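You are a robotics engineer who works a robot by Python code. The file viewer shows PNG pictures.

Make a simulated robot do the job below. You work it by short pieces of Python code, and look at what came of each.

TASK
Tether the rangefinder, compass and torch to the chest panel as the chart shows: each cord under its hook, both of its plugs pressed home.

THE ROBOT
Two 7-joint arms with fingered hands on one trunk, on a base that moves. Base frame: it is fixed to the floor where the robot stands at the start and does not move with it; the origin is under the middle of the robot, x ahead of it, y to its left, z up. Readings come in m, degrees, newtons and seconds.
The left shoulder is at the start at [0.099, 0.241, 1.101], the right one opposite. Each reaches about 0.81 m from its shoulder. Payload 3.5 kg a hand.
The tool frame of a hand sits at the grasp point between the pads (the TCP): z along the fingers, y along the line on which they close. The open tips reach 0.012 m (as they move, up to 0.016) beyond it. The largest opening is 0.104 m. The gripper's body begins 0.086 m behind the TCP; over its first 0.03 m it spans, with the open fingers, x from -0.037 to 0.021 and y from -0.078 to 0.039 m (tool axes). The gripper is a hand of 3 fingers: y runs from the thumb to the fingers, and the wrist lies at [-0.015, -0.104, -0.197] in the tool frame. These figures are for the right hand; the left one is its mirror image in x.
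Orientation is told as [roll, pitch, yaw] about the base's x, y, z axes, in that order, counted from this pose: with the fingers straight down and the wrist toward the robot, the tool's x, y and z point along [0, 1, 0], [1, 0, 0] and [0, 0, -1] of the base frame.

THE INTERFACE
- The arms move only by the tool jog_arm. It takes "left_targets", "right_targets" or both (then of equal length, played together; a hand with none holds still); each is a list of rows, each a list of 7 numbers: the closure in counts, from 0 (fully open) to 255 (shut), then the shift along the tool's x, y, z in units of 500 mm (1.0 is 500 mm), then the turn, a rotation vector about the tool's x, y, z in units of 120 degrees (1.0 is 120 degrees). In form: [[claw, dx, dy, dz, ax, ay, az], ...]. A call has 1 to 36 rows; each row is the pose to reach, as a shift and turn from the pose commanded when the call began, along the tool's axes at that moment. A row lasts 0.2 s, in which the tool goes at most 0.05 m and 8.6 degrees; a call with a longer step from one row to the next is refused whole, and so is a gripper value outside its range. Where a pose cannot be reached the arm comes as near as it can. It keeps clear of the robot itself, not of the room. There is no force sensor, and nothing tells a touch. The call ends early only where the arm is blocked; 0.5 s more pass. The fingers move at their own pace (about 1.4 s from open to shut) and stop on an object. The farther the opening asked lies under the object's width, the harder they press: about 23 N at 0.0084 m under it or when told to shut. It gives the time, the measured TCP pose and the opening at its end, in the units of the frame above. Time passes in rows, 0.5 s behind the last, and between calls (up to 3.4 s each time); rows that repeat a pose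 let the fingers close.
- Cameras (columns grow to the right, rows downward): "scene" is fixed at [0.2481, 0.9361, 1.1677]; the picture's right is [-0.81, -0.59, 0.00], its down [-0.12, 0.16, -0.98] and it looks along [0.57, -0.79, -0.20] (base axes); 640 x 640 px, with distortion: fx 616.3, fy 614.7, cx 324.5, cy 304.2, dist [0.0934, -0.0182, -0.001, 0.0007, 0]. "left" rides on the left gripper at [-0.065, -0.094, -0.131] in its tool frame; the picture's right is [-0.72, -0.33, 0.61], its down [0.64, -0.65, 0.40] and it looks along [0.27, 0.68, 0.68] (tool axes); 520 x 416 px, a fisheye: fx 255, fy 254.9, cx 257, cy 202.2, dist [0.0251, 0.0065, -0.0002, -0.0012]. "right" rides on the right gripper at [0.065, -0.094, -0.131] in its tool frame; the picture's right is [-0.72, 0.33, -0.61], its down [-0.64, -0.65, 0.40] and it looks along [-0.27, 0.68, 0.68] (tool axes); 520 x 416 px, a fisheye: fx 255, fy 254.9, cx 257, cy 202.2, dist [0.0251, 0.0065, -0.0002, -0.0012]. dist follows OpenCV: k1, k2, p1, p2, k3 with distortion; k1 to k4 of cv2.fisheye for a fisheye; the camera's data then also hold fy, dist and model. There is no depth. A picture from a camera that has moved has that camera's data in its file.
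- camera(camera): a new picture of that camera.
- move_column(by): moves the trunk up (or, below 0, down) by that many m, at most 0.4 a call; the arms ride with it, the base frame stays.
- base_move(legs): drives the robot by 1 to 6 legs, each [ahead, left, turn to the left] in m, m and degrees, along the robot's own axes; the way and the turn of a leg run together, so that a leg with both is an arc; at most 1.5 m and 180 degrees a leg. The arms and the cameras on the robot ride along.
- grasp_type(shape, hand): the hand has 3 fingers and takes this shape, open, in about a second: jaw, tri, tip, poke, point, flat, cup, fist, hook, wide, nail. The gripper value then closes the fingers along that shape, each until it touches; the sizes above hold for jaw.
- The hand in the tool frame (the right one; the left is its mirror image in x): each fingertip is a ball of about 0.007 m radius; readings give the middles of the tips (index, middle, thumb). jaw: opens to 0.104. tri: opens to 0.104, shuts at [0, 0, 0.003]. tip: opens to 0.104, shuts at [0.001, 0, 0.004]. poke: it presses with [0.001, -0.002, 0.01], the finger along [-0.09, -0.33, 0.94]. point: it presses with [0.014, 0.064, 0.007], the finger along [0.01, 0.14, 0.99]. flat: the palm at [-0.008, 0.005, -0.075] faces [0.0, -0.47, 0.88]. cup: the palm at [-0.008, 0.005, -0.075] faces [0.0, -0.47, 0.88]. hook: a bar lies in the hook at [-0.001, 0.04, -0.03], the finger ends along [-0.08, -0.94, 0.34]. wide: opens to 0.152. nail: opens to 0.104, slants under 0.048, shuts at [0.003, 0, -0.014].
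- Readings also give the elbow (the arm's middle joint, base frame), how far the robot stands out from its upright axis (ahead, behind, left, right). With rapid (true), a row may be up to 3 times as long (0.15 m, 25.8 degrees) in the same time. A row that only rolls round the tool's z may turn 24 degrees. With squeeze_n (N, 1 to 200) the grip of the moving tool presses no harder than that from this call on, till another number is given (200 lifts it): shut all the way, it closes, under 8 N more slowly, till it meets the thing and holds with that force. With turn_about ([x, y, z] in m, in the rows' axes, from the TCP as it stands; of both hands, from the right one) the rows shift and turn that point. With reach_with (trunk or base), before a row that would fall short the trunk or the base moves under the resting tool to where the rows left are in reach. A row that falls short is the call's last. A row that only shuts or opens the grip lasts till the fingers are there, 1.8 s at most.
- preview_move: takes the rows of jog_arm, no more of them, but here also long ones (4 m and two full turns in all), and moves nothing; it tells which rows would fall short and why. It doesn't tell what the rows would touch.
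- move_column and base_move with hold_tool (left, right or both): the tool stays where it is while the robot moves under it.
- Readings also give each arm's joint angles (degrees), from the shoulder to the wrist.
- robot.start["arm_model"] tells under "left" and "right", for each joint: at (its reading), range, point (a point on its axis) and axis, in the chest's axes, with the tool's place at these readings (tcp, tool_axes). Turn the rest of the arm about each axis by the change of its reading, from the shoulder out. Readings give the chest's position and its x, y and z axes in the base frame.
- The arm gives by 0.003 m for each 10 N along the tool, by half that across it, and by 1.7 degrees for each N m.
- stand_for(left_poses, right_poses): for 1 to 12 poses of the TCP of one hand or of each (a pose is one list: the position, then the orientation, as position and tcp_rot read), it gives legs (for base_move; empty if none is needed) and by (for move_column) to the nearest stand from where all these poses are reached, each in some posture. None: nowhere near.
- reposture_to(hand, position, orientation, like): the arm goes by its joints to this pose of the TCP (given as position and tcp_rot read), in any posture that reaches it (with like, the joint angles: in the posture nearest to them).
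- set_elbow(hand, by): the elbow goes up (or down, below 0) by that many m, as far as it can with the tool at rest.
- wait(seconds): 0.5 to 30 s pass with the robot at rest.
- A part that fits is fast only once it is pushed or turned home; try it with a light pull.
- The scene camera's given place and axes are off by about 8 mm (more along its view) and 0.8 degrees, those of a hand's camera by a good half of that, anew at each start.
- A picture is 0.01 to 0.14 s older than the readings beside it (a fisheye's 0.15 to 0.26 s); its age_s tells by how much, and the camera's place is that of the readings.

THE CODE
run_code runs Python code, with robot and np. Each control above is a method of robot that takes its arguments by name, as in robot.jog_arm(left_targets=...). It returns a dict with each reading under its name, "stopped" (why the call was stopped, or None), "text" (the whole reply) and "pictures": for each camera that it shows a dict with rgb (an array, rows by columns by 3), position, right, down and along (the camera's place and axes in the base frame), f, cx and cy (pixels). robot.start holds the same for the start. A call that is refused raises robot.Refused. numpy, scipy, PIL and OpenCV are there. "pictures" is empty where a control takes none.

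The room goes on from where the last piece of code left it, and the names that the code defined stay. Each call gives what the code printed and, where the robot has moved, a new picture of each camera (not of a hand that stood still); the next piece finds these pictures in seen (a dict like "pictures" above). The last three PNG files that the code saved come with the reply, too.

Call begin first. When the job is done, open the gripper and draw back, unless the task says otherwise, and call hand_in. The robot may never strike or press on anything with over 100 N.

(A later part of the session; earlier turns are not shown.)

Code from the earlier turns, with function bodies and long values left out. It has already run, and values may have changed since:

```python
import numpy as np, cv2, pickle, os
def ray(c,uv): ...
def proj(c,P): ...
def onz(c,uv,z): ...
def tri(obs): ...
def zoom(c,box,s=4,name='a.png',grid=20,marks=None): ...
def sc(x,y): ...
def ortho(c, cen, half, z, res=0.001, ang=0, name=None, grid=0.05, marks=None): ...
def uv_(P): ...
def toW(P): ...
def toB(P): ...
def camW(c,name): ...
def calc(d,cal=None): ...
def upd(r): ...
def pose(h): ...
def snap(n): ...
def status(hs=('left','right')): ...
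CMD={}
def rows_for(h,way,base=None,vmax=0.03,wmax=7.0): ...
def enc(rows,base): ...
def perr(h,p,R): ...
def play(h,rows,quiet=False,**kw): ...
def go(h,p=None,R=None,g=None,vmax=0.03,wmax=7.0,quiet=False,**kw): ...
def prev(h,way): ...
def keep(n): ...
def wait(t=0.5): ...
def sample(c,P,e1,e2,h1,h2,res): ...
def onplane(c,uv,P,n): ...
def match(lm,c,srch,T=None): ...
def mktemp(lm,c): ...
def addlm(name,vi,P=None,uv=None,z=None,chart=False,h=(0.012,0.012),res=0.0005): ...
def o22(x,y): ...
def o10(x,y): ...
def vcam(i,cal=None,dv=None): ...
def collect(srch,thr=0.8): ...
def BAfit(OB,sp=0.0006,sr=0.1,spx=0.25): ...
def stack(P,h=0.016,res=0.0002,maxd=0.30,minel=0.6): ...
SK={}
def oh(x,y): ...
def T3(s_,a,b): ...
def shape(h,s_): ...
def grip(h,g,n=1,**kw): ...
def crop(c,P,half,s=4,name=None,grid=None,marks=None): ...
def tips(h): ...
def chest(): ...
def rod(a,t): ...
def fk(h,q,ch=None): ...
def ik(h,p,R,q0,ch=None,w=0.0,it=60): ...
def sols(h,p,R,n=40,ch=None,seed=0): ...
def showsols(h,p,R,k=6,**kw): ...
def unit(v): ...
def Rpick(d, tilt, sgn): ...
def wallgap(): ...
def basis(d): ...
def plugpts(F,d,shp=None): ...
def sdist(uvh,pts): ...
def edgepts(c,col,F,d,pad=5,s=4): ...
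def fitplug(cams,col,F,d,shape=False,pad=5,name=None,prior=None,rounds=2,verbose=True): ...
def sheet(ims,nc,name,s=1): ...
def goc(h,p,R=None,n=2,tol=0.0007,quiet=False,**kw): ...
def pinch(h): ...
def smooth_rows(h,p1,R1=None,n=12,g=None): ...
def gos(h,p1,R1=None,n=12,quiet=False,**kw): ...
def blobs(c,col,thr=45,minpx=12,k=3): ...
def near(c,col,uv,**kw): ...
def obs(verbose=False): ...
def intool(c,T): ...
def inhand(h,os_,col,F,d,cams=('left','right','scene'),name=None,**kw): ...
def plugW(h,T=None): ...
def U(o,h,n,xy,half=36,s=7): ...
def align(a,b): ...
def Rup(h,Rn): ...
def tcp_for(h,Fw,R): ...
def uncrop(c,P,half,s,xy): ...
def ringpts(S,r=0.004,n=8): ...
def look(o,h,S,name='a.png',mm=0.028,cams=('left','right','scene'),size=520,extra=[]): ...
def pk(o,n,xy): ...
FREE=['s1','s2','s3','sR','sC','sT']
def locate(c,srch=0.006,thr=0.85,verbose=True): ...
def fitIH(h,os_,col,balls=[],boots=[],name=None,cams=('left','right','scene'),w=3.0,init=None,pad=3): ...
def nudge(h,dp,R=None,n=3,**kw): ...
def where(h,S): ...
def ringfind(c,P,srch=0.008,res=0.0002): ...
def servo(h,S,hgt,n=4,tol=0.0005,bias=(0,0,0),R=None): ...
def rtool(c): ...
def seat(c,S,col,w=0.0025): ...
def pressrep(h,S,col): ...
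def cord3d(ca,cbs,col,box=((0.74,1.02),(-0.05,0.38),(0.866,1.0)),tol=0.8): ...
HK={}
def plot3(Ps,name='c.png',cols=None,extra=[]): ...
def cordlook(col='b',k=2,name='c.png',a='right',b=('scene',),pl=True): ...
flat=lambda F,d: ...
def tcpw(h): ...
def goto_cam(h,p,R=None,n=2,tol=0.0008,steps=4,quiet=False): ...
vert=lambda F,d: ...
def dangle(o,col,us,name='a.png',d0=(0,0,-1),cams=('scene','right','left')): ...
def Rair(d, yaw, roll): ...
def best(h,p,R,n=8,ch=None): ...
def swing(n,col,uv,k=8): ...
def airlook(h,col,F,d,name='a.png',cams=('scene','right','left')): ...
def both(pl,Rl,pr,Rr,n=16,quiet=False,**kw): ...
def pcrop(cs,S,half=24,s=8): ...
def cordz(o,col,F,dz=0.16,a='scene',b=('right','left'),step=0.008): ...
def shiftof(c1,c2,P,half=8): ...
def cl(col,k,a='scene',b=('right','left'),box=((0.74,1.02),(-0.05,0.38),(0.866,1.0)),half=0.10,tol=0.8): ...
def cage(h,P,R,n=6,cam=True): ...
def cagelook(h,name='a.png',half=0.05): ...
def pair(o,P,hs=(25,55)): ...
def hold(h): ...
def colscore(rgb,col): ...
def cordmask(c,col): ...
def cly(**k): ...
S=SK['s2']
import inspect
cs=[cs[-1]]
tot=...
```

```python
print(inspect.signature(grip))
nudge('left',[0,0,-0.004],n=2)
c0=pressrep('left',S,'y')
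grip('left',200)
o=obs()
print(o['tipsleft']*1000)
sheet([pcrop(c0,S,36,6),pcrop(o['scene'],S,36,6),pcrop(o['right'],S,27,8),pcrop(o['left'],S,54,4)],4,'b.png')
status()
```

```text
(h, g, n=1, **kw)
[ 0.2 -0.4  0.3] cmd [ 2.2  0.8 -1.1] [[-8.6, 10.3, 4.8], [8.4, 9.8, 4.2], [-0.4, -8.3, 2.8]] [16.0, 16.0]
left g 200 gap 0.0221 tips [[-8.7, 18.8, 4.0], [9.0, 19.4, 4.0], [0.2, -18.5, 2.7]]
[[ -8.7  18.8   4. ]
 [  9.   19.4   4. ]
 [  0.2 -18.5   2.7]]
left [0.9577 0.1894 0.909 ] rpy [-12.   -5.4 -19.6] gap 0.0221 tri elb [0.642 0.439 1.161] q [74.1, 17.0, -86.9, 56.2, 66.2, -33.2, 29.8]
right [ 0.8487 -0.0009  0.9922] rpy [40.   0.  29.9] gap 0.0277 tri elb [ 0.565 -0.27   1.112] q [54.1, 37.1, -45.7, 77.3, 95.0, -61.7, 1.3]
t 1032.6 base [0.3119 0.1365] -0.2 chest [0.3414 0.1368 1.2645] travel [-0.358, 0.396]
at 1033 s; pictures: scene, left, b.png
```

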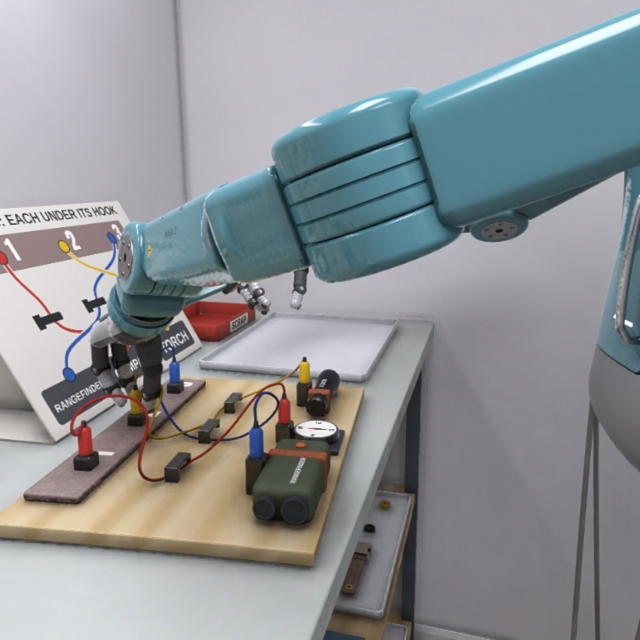

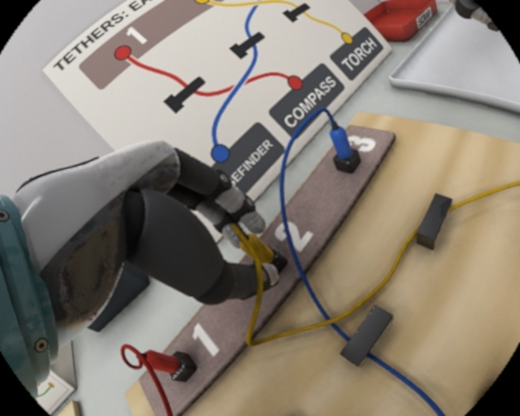

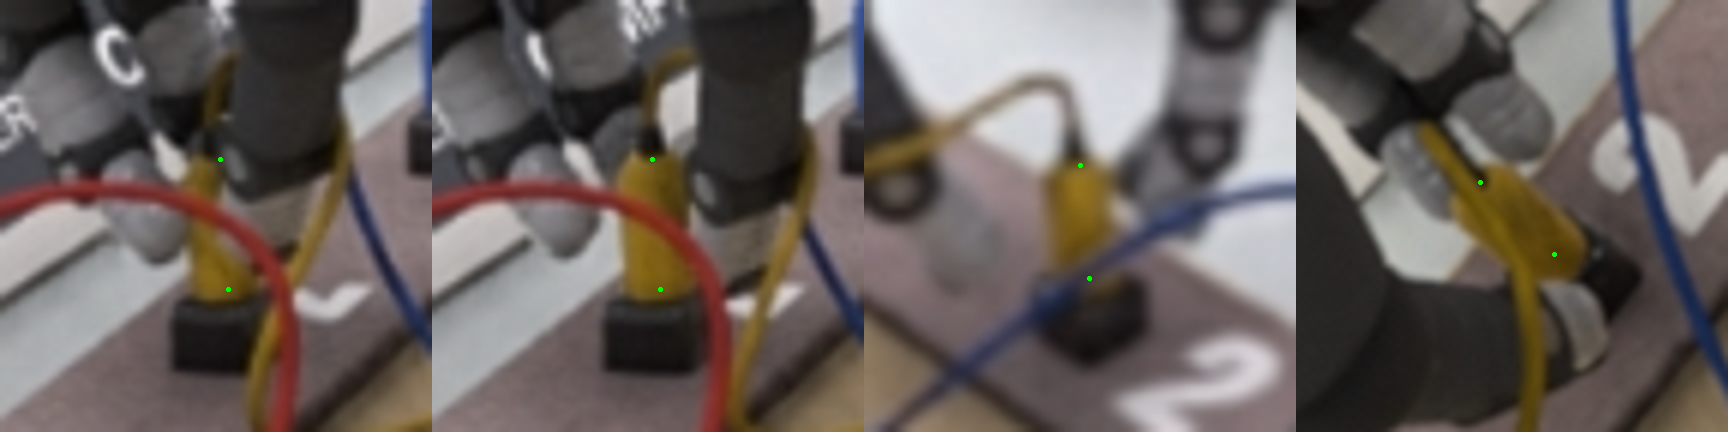

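```python
FREE.remove('s2')
ims=[]
for dz in (0.015,0.02):
    nudge('left',[0,0.002,dz],n=6)
    o=obs()
    ims+= [pcrop(o['scene'],S,48,4),pcrop(o['right'],S,32,6),pcrop(o['left'],S,64,3)]
sheet(ims,3,'b.png')
status()
```

```text
left [0.9588 0.1942 0.9415] rpy [-12.2  -5.5 -19.6] gap 0.022 tri elb [0.644 0.451 1.18 ] q [78.0, 19.8, -87.6, 61.5, 67.0, -36.4, 32.5]
right [ 0.8487 -0.0009  0.9921] rpy [40.   0.  29.9] gap 0.0277 tri elb [ 0.565 -0.27   1.112] q [54.2, 37.1, -45.6, 77.4, 95.0, -61.7, 1.4]
t 1035.5 base [0.3119 0.1365] -0.2 chest [0.3423 0.138  1.2637] travel [-0.358, 0.396]
at 1036 s; pictures: scene, left, b.png
```

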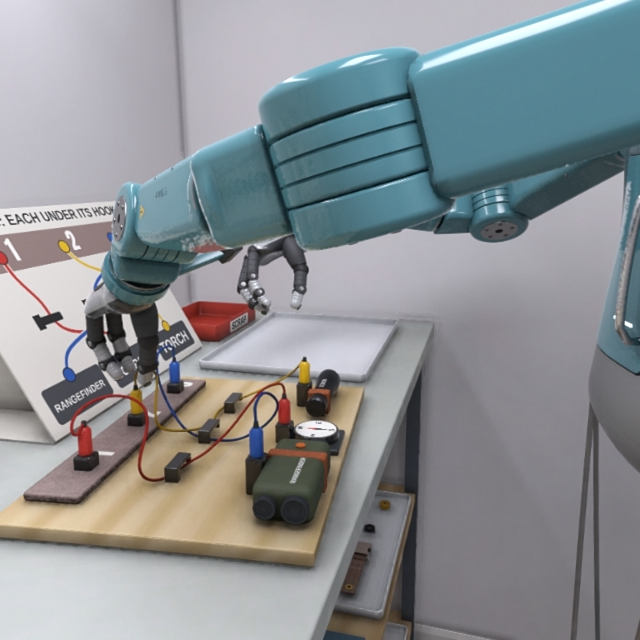

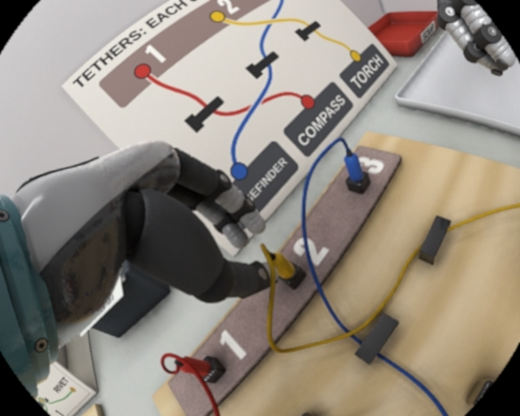

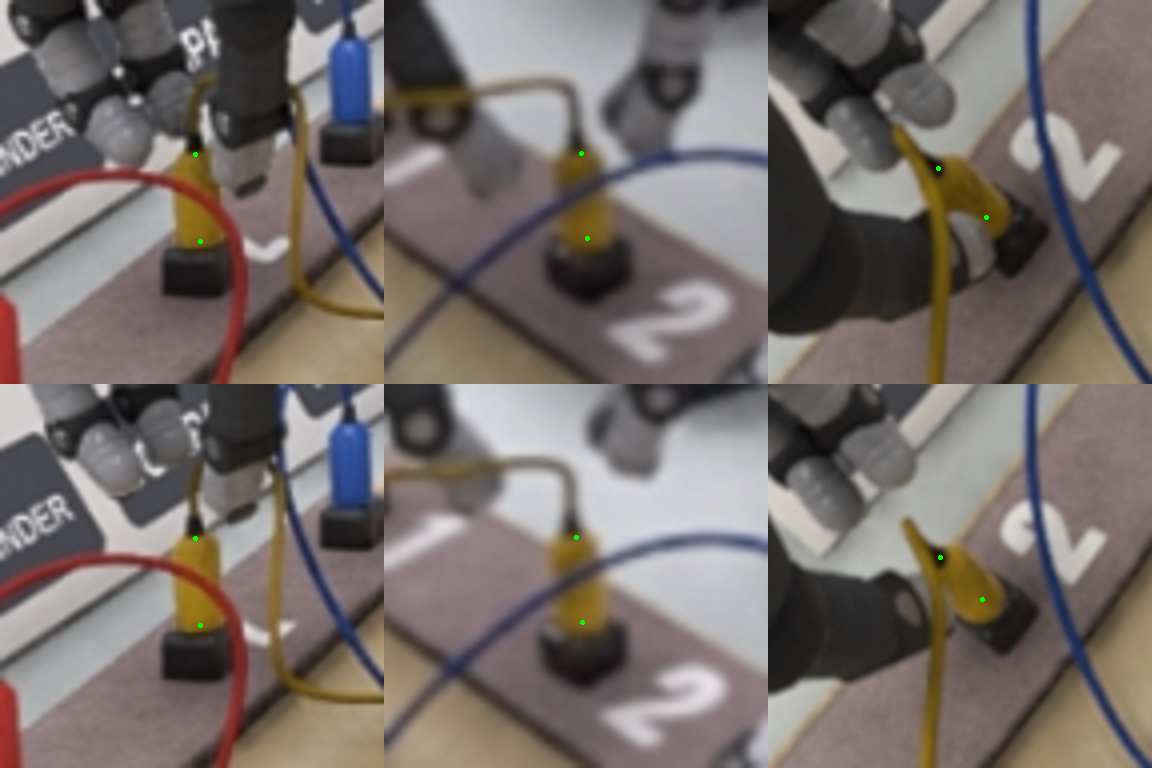

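```python
ims=[]
for dp in ([0.002,0.012,0.008],[0.0,0.012,0.025]):
    nudge('left',dp,n=6)
    o=obs()
    ims+= [pcrop(o['scene'],S,48,4),pcrop(o['right'],S,32,6),pcrop(o['left'],S,64,3)]
sheet(ims,3,'b.png')
status()
```

```text
left [0.962  0.2181 0.9767] rpy [-12.2  -5.5 -19.6] gap 0.022 tri elb [0.64  0.47  1.194] q [80.5, 24.1, -85.5, 65.5, 70.0, -39.9, 29.9]
right [ 0.8487 -0.001   0.9921] rpy [40.   0.  29.9] gap 0.0277 tri elb [ 0.565 -0.27   1.112] q [54.2, 37.1, -45.6, 77.4, 95.0, -61.7, 1.4]
t 1038.8 base [0.3119 0.1365] -0.2 chest [0.3423 0.138  1.2637] travel [-0.358, 0.396]
at 1039 s; pictures: scene, left, b.png
```

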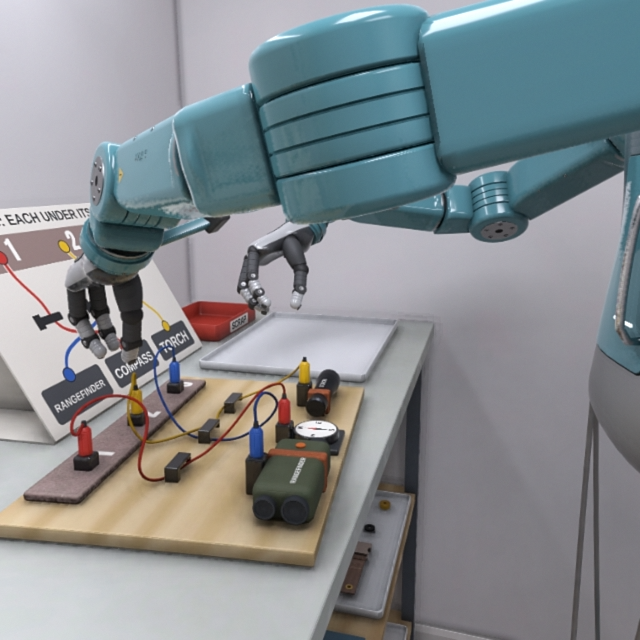

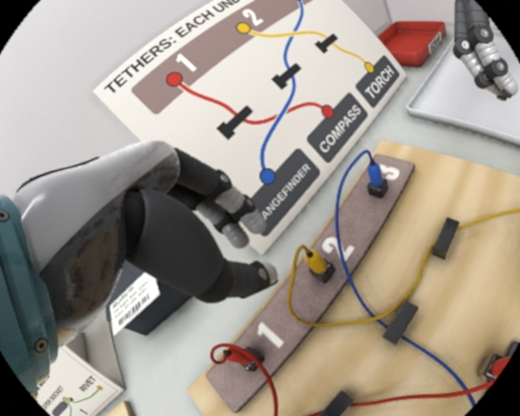

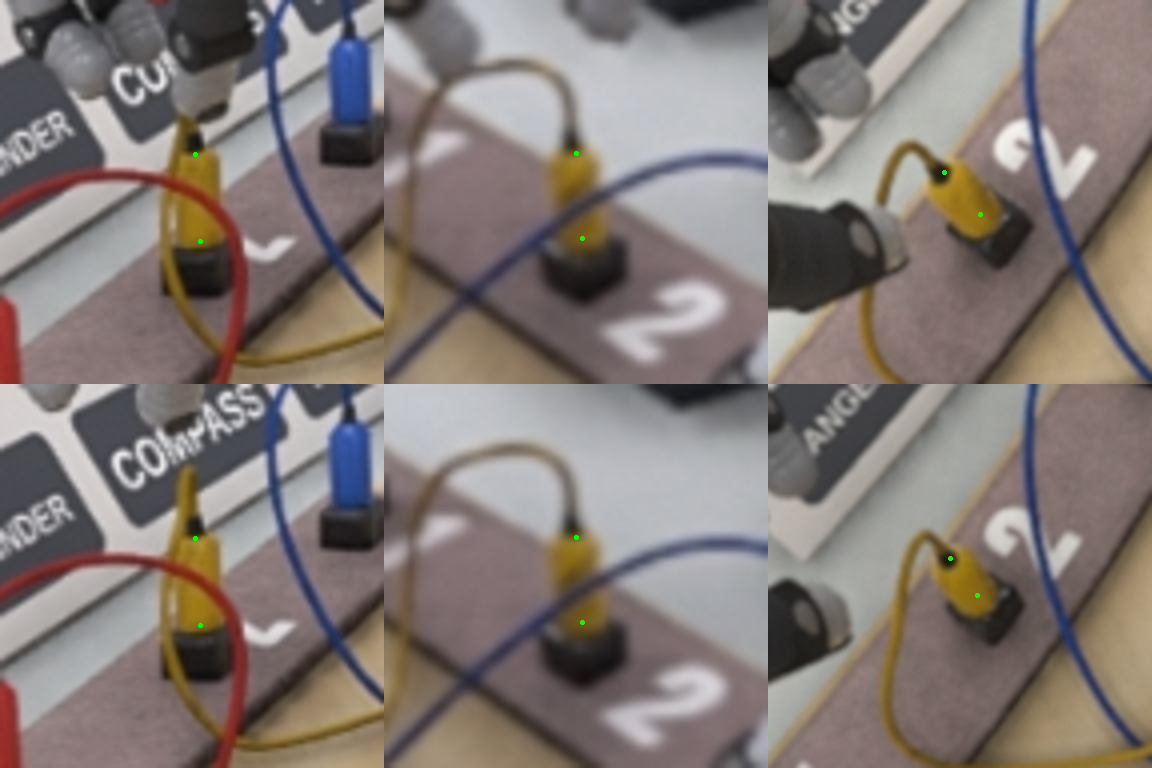

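```python
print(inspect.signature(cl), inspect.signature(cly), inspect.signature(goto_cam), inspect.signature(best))
nudge('left',[-0.04,0.0,0.04],n=6)
wait(3)
r=cly()
print(r if r is None else type(r))
status()
```

```text
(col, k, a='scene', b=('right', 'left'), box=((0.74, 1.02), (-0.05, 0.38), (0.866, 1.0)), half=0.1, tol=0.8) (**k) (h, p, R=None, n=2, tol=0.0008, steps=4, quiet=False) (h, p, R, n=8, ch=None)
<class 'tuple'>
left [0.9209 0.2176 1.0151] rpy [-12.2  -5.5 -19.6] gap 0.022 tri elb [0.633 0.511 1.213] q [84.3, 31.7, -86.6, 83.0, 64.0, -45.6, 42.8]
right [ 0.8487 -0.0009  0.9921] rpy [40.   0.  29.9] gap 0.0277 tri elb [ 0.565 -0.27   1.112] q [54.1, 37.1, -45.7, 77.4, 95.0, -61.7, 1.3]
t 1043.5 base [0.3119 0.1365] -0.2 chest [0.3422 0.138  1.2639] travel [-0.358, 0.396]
at 1043 s; pictures: scene, left, c.png, a.png
```

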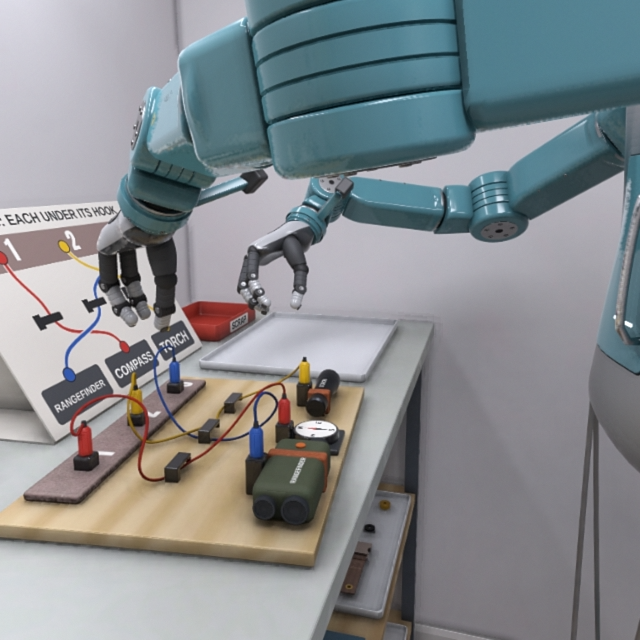

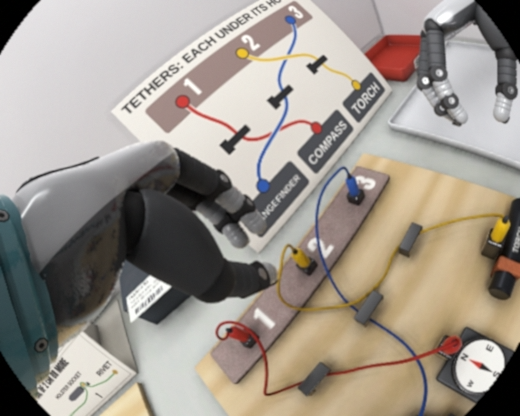

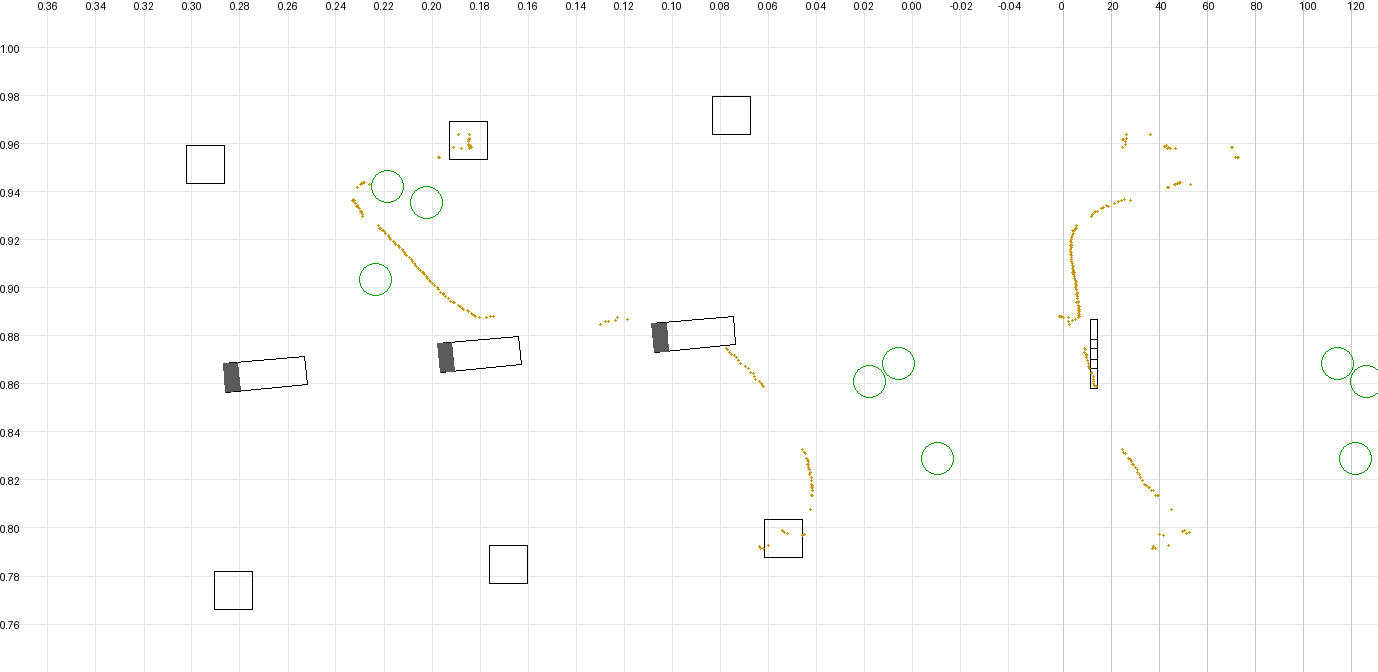

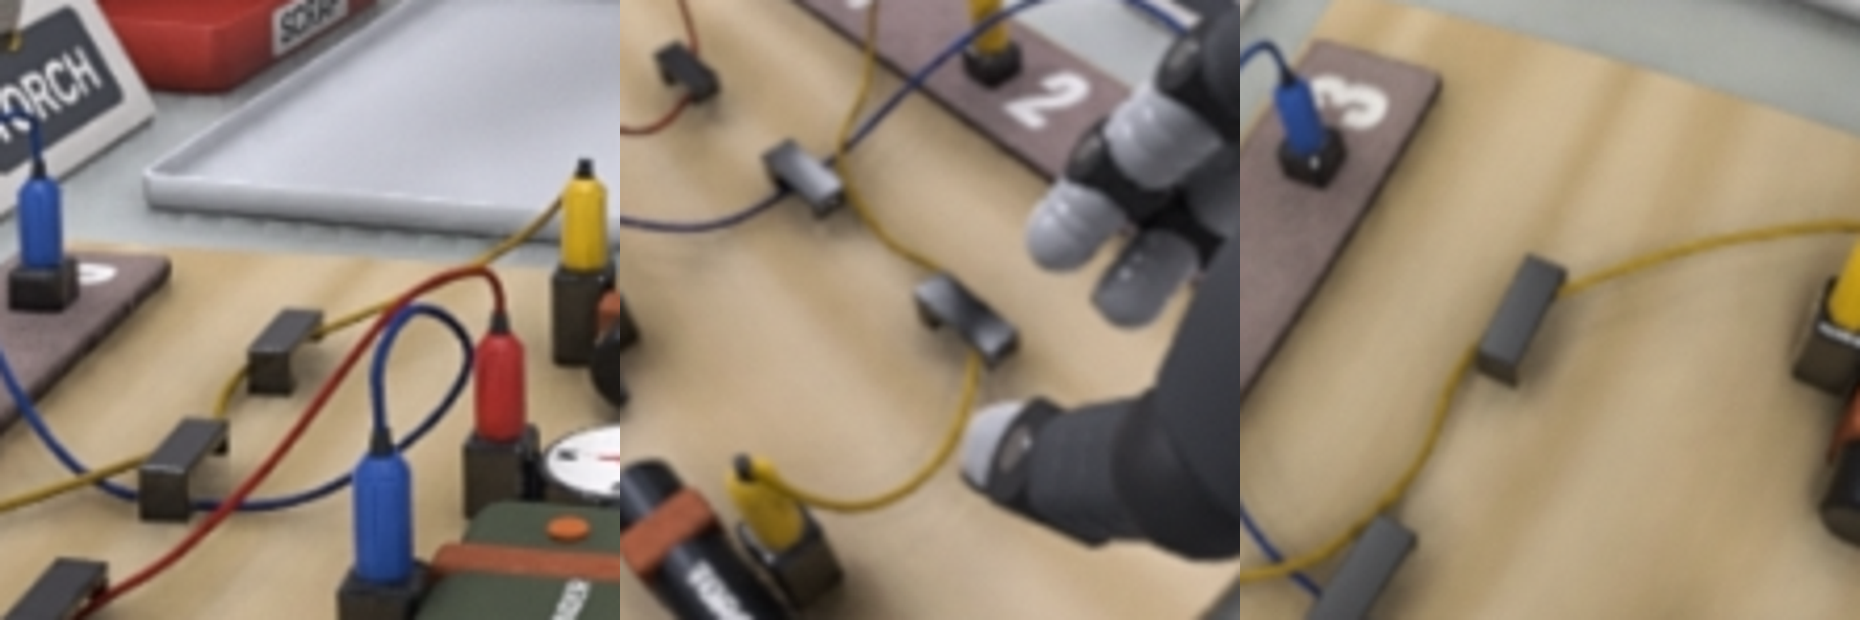

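```python
r=cl('b',2,half=0.06)
```

```text
at 1043 s; pictures: c.png, a.png
```

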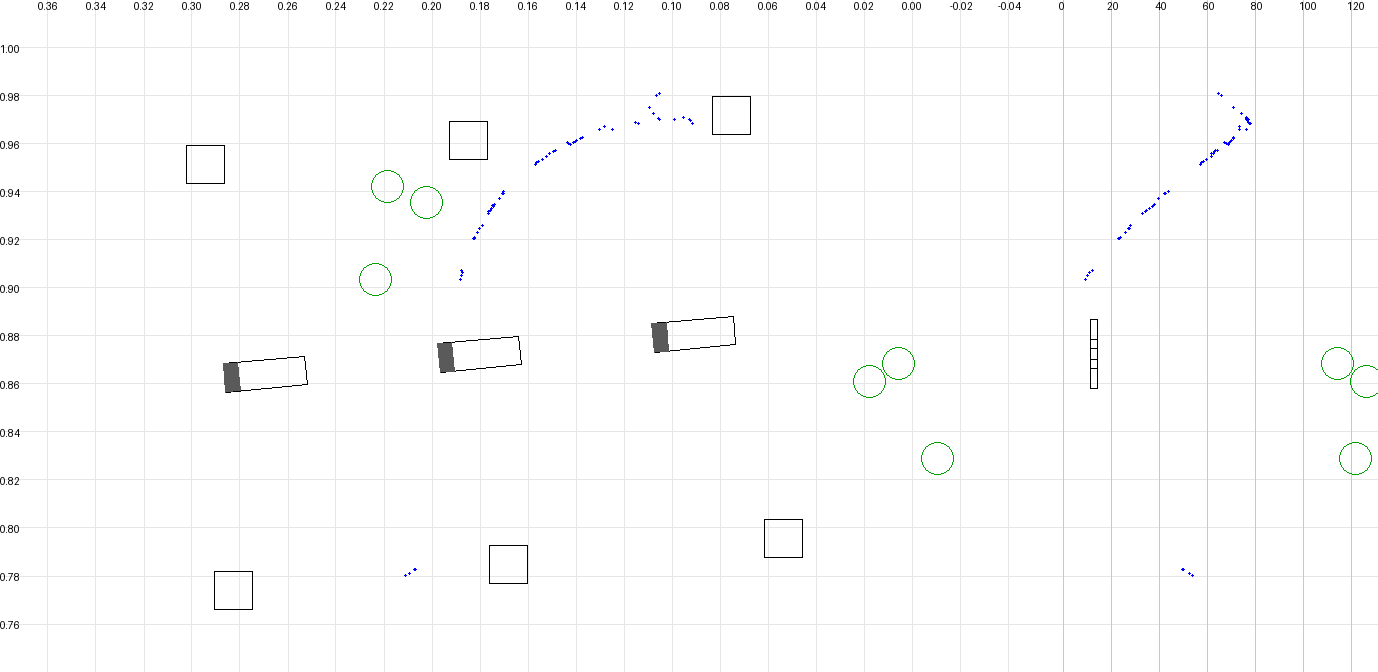

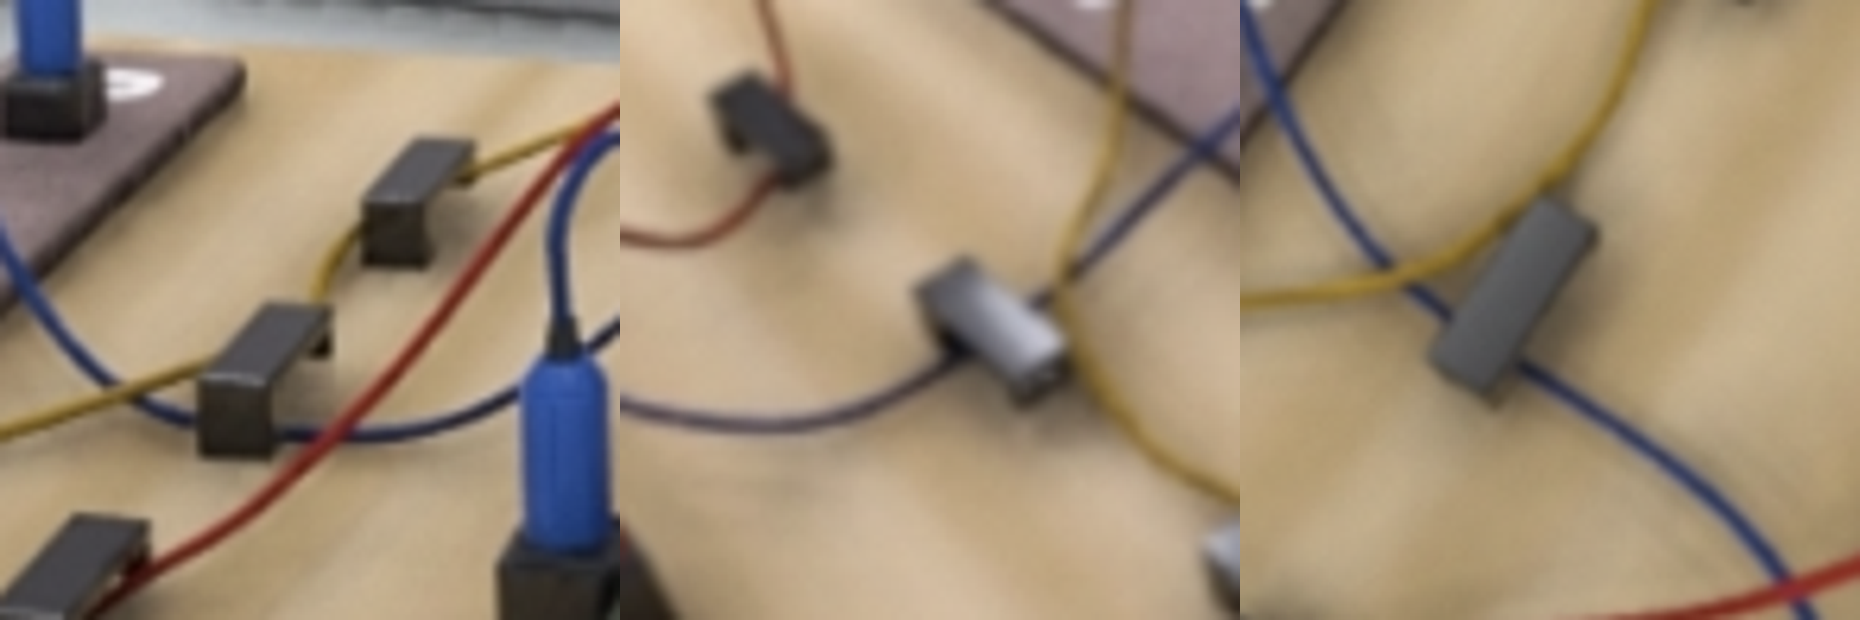

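```python
r=cl('r',1,half=0.06)
o=obs()
ims=[]
for k,col in (('s1','r'),('s2','y'),('s3','b'),('sR','b'),('sC','r'),('sT','y')):
    print(k,col,seat(o['scene'],SK[k],col))
    d=np.linalg.norm(SK[k]-o['scene']['position'])
    ims.append(pcrop(o['scene'],SK[k],24,10))
sheet(ims,3,'b.png')
```

```text
s1 r (np.float64(-2.2), np.float64(28.8))
s2 y (np.float64(15.6), np.float64(16.0))
s3 b (np.float64(-1.4), np.float64(28.0))
sR b (np.float64(-2.4), np.float64(27.6))
sC r (np.float64(-2.4), np.float64(27.2))
sT y (np.float64(-1.4), np.float64(26.6))
at 1043 s; pictures: c.png, a.png, b.png
```

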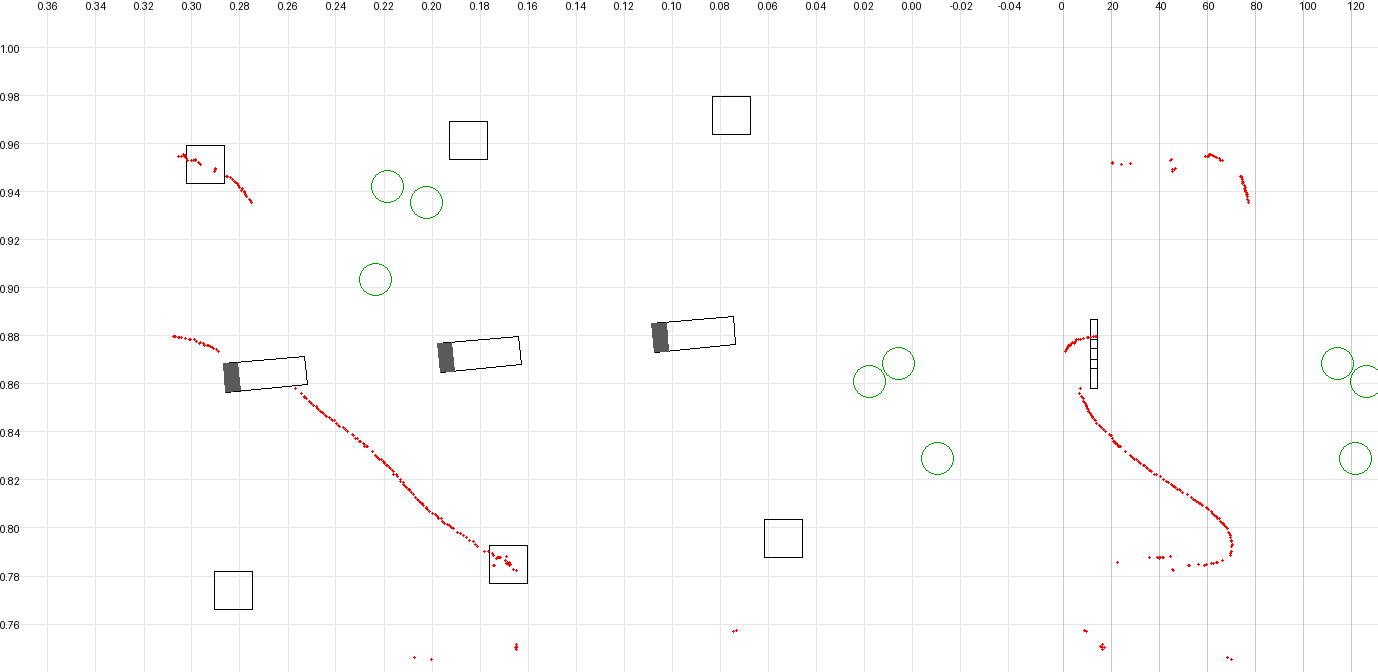

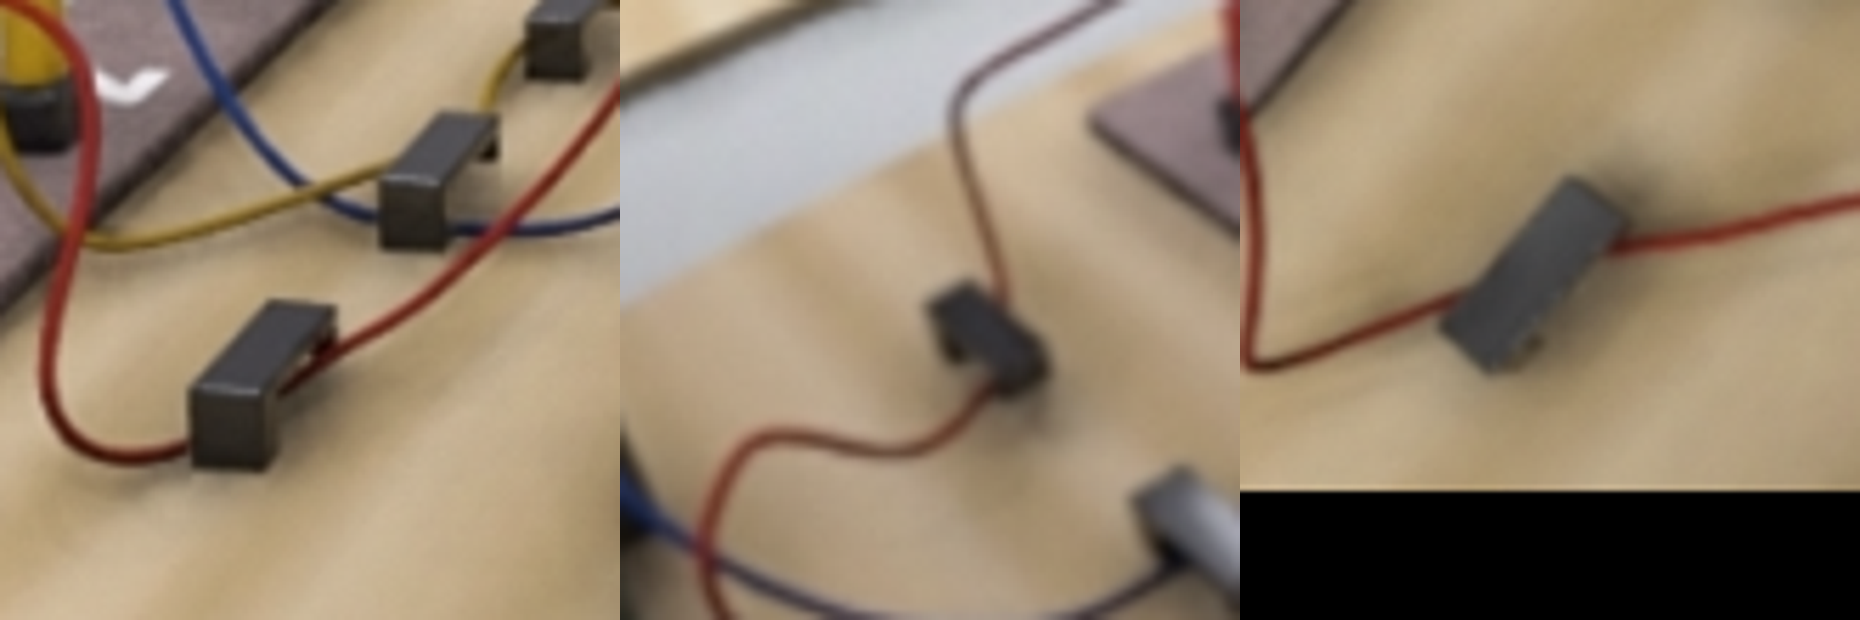

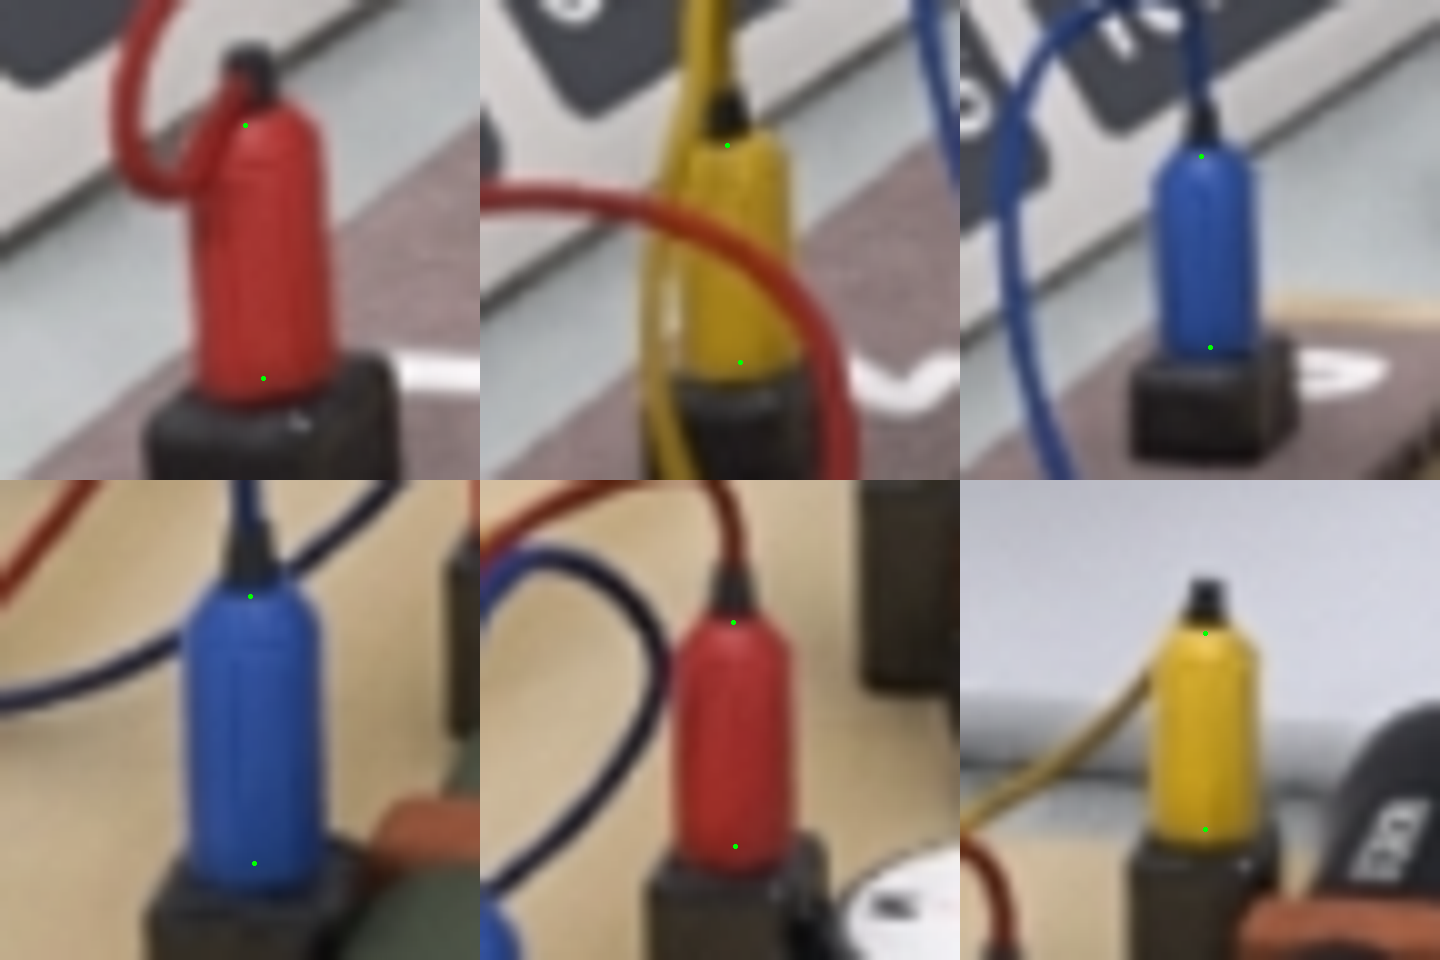

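```python
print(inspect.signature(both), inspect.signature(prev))
pl,Rl=pose('left'); pr,Rr=pose('right')
tl=np.array([0.84,0.24,1.10]); tr=np.array([0.80,-0.06,1.09])
print(prev('left',tl,Rl)); print(prev('right',tr,Rr))
```

```text
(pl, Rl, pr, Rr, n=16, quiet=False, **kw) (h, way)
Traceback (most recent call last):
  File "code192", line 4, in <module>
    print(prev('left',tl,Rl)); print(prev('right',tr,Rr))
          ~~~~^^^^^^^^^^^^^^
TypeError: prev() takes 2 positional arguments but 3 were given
at 1043 s; pictures: none, as the robot has not moved
```

```python
print(prev('left',[(tl,Rl)])); print(prev('right',[(tr,Rr)]))
print(best('left',tl,Rl)); print(best('right',tr,Rr))
```

```text
3 every row is in reach
left fingertips at the last pose, as now bent (base frame): [[0.712, 0.521, 1.1], [0.711, 0.539, 1.096], [0.674, 0.529, 1.096]]
{'stopped': None, 'text': 'every row is in reach\nleft fingertips at the last pose, as now bent (base frame): [[0.712, 0.521, 1.1], [0.711, 0.539, 1.096], [0.674, 0.529, 1.096]]', 'every row is in reach': '', 'left fingertips at the last pose, as now bent (base frame)': [[0.712, 0.521, 1.1], [0.711, 0.539, 1.096], [0.674, 0.529, 1.096]], 'pictures': {}}
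3 every row is in reach
right fingertips at the last pose, as now bent (base frame): [[0.771, 0.258, 1.093], [0.782, 0.25, 1.081], [0.751, 0.22, 1.088]]
{'stopped': None, 'text': 'every row is in reach\nright fingertips at the last pose, as now bent (base frame): [[0.771, 0.258, 1.093], [0.782, 0.25, 1.081], [0.751, 0.22, 1.088]]', 'every row is in reach': '', 'right fingertips at the last pose, as now bent (base frame)': [[0.771, 0.258, 1.093], [0.782, 0.25, 1.081], [0.751, 0.22, 1.088]], 'pictures': {}}
(35, [102, 45, -96, 109, 68, -51, 58])
(49, [71, 60, -63, 94, 115, -58, 6])
at 1043 s; pictures: scene
```

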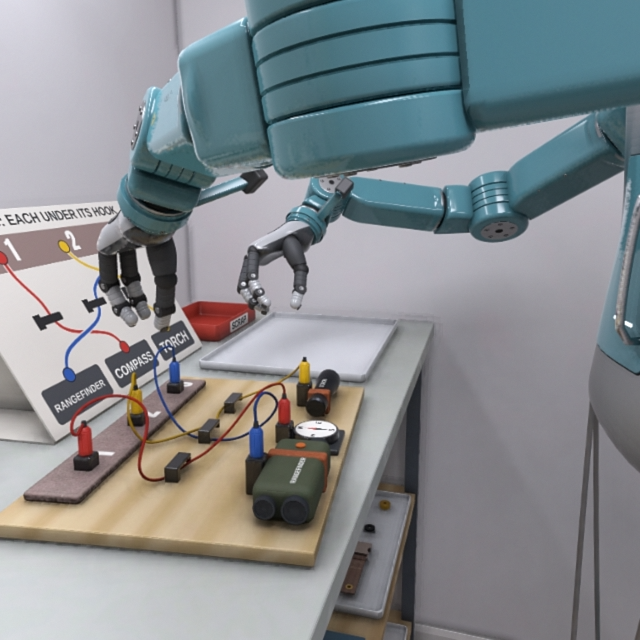

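```python
tl=np.array([0.87,0.22,1.075]); tr=np.array([0.82,-0.04,1.07])
both(tl,Rl,tr,Rr,n=10)
grip('left',0); grip('right',0)
status()
o=obs()
from PIL import Image
a=Image.fromarray(robot.start['pictures']['scene']['rgb']).crop((0,180,460,640)).resize((920,920),Image.BICUBIC)
b=Image.fromarray(o['scene']['rgb']).crop((0,180,460,640)).resize((920,920),Image.BICUBIC)
sheet([a,b],2,'b.png')
```

```text
left at [0.868  0.2188 1.0746] err [-2.  -1.2 -0.4] elb [0.62 0.55 1.24] q [ 90  39 -85 101  63 -54  53] tips [[-8.7, 18.8, 4.0], [9.0, 19.4, 4.0], [0.2, -18.5, 2.7]]
right at [ 0.8189 -0.0408  1.0711] err [-1.1 -0.8  1.1] elb [ 0.54 -0.32  1.15] q [ 57  48 -42  89 100 -67   9] tips [[9.6, 20.1, 4.1], [-9.0, 20.5, 4.2], [-0.1, -21.9, 2.1]]
left g 0 gap 0.103 tips [[-9.3, 53.8, 4.2], [9.3, 59.4, 4.3], [-0.4, -58.9, 1.8]]
right g 0 gap 0.0966 tips [[8.9, 59.5, 3.5], [-9.9, 59.2, 3.6], [0.5, -58.8, 0.9]]
left [0.8678 0.2176 1.075 ] rpy [-12.2  -5.5 -19.6] gap 0.103 tri elb [0.614 0.544 1.244] q [89.8, 39.0, -85.0, 100.7, 62.9, -54.5, 52.7]
right [ 0.8191 -0.0409  1.0707] rpy [40.   0.  29.9] gap 0.0966 tri elb [ 0.545 -0.316  1.148] q [57.0, 47.5, -42.1, 89.2, 100.1, -67.3, 8.9]
t 1052.7 base [0.3119 0.1365] -0.2 chest [0.3431 0.1362 1.2653] travel [-0.358, 0.396]
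at 1053 s; pictures: scene, right, left, b.png
```

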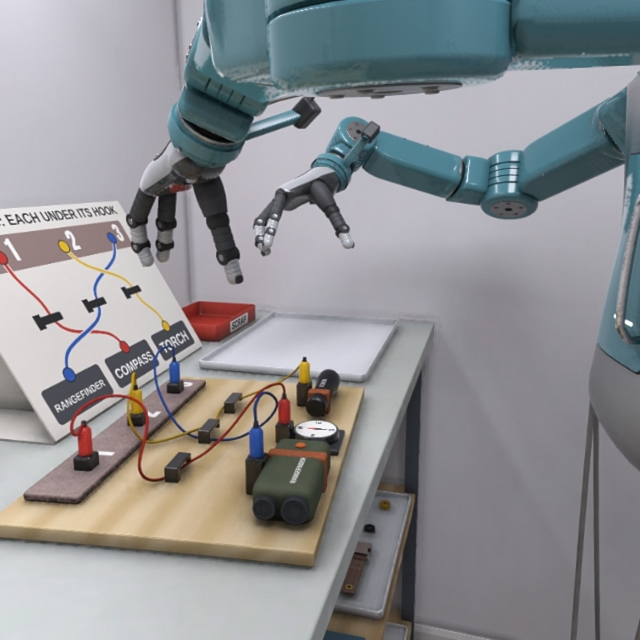

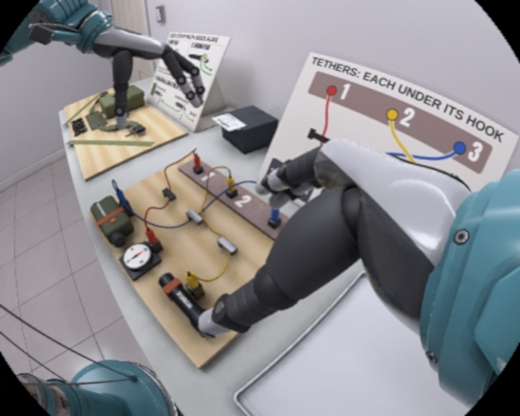

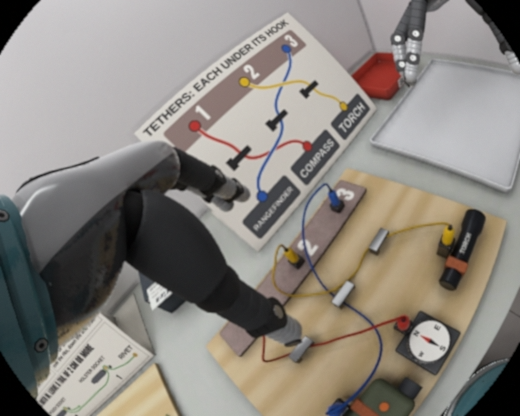

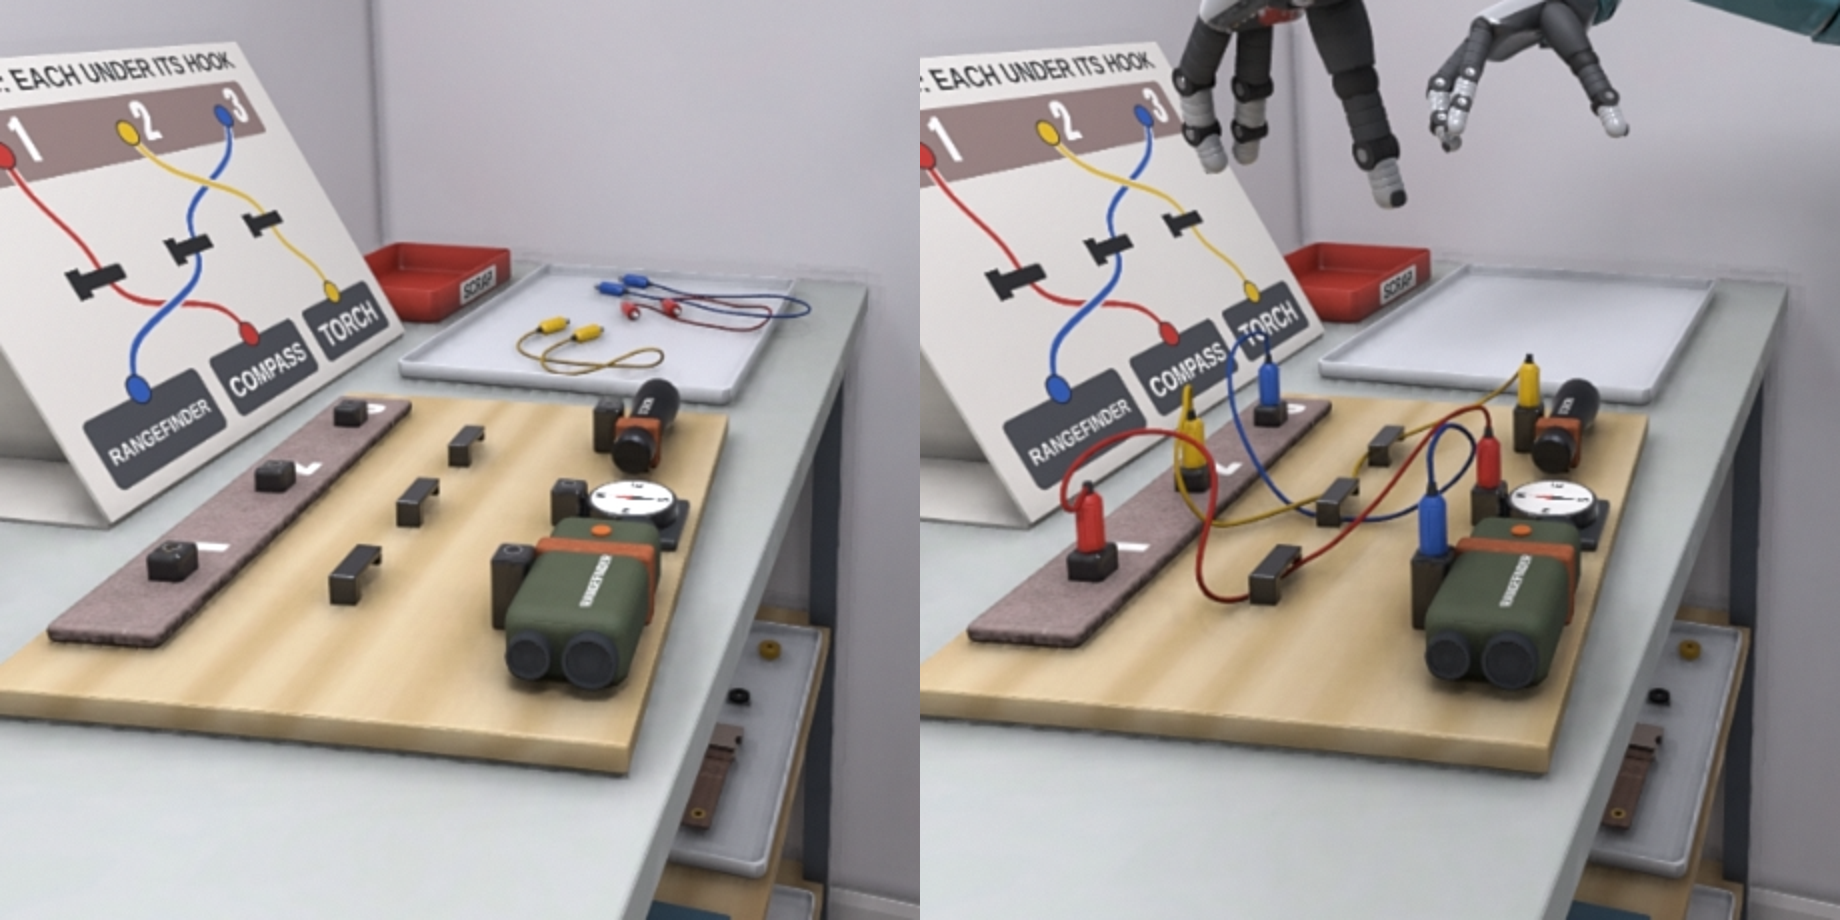

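```python
o1=o
r=robot.base_move(legs=[[-0.12,0,0]]); print(r['stopped']); upd(r); CMD.clear()
wait(20)
o2=obs()
ims=[]
for oo in (o1,o2):
    for k in (1,2,3):
        ims.append(crop(oo['scene'],np.array([HK[k][0],HK[k][1],0.877]),30,8))
sheet(ims,3,'a.png')
for k,col in (('s1','r'),('s3','b'),('sR','b'),('sC','r'),('sT','y')):
    print(k,[round(float(x),1) for x in seat(o2['scene'],SK[k],col)])
sheet([pcrop(o2['scene'],SK[k],24,7) for k in ('s1','s2','s3','sR','sC','sT')],3,'b.png')
status()
```

```text
None
s1 [-2.0, 28.8]
s3 [-1.4, 27.8]
sR [-2.4, 27.8]
sC [-2.4, 27.2]
sT [-1.4, 26.8]
left [0.7434 0.2196 1.0752] rpy [-12.1  -5.4 -19.6] gap 0.103 tri elb [0.487 0.543 1.245] q [89.8, 39.0, -85.0, 100.7, 62.9, -54.5, 52.7]
right [ 0.6941 -0.0401  1.0709] rpy [40.   0.1 29.9] gap 0.0966 tri elb [ 0.423 -0.315  1.148] q [57.0, 47.5, -42.1, 89.2, 100.1, -67.3, 9.0]
t 1076.0 base [0.1864 0.1364] 0.0 chest [0.2171 0.1371 1.2647] travel [-0.359, 0.395]
at 1076 s; pictures: scene, right, left, a.png, b.png
```

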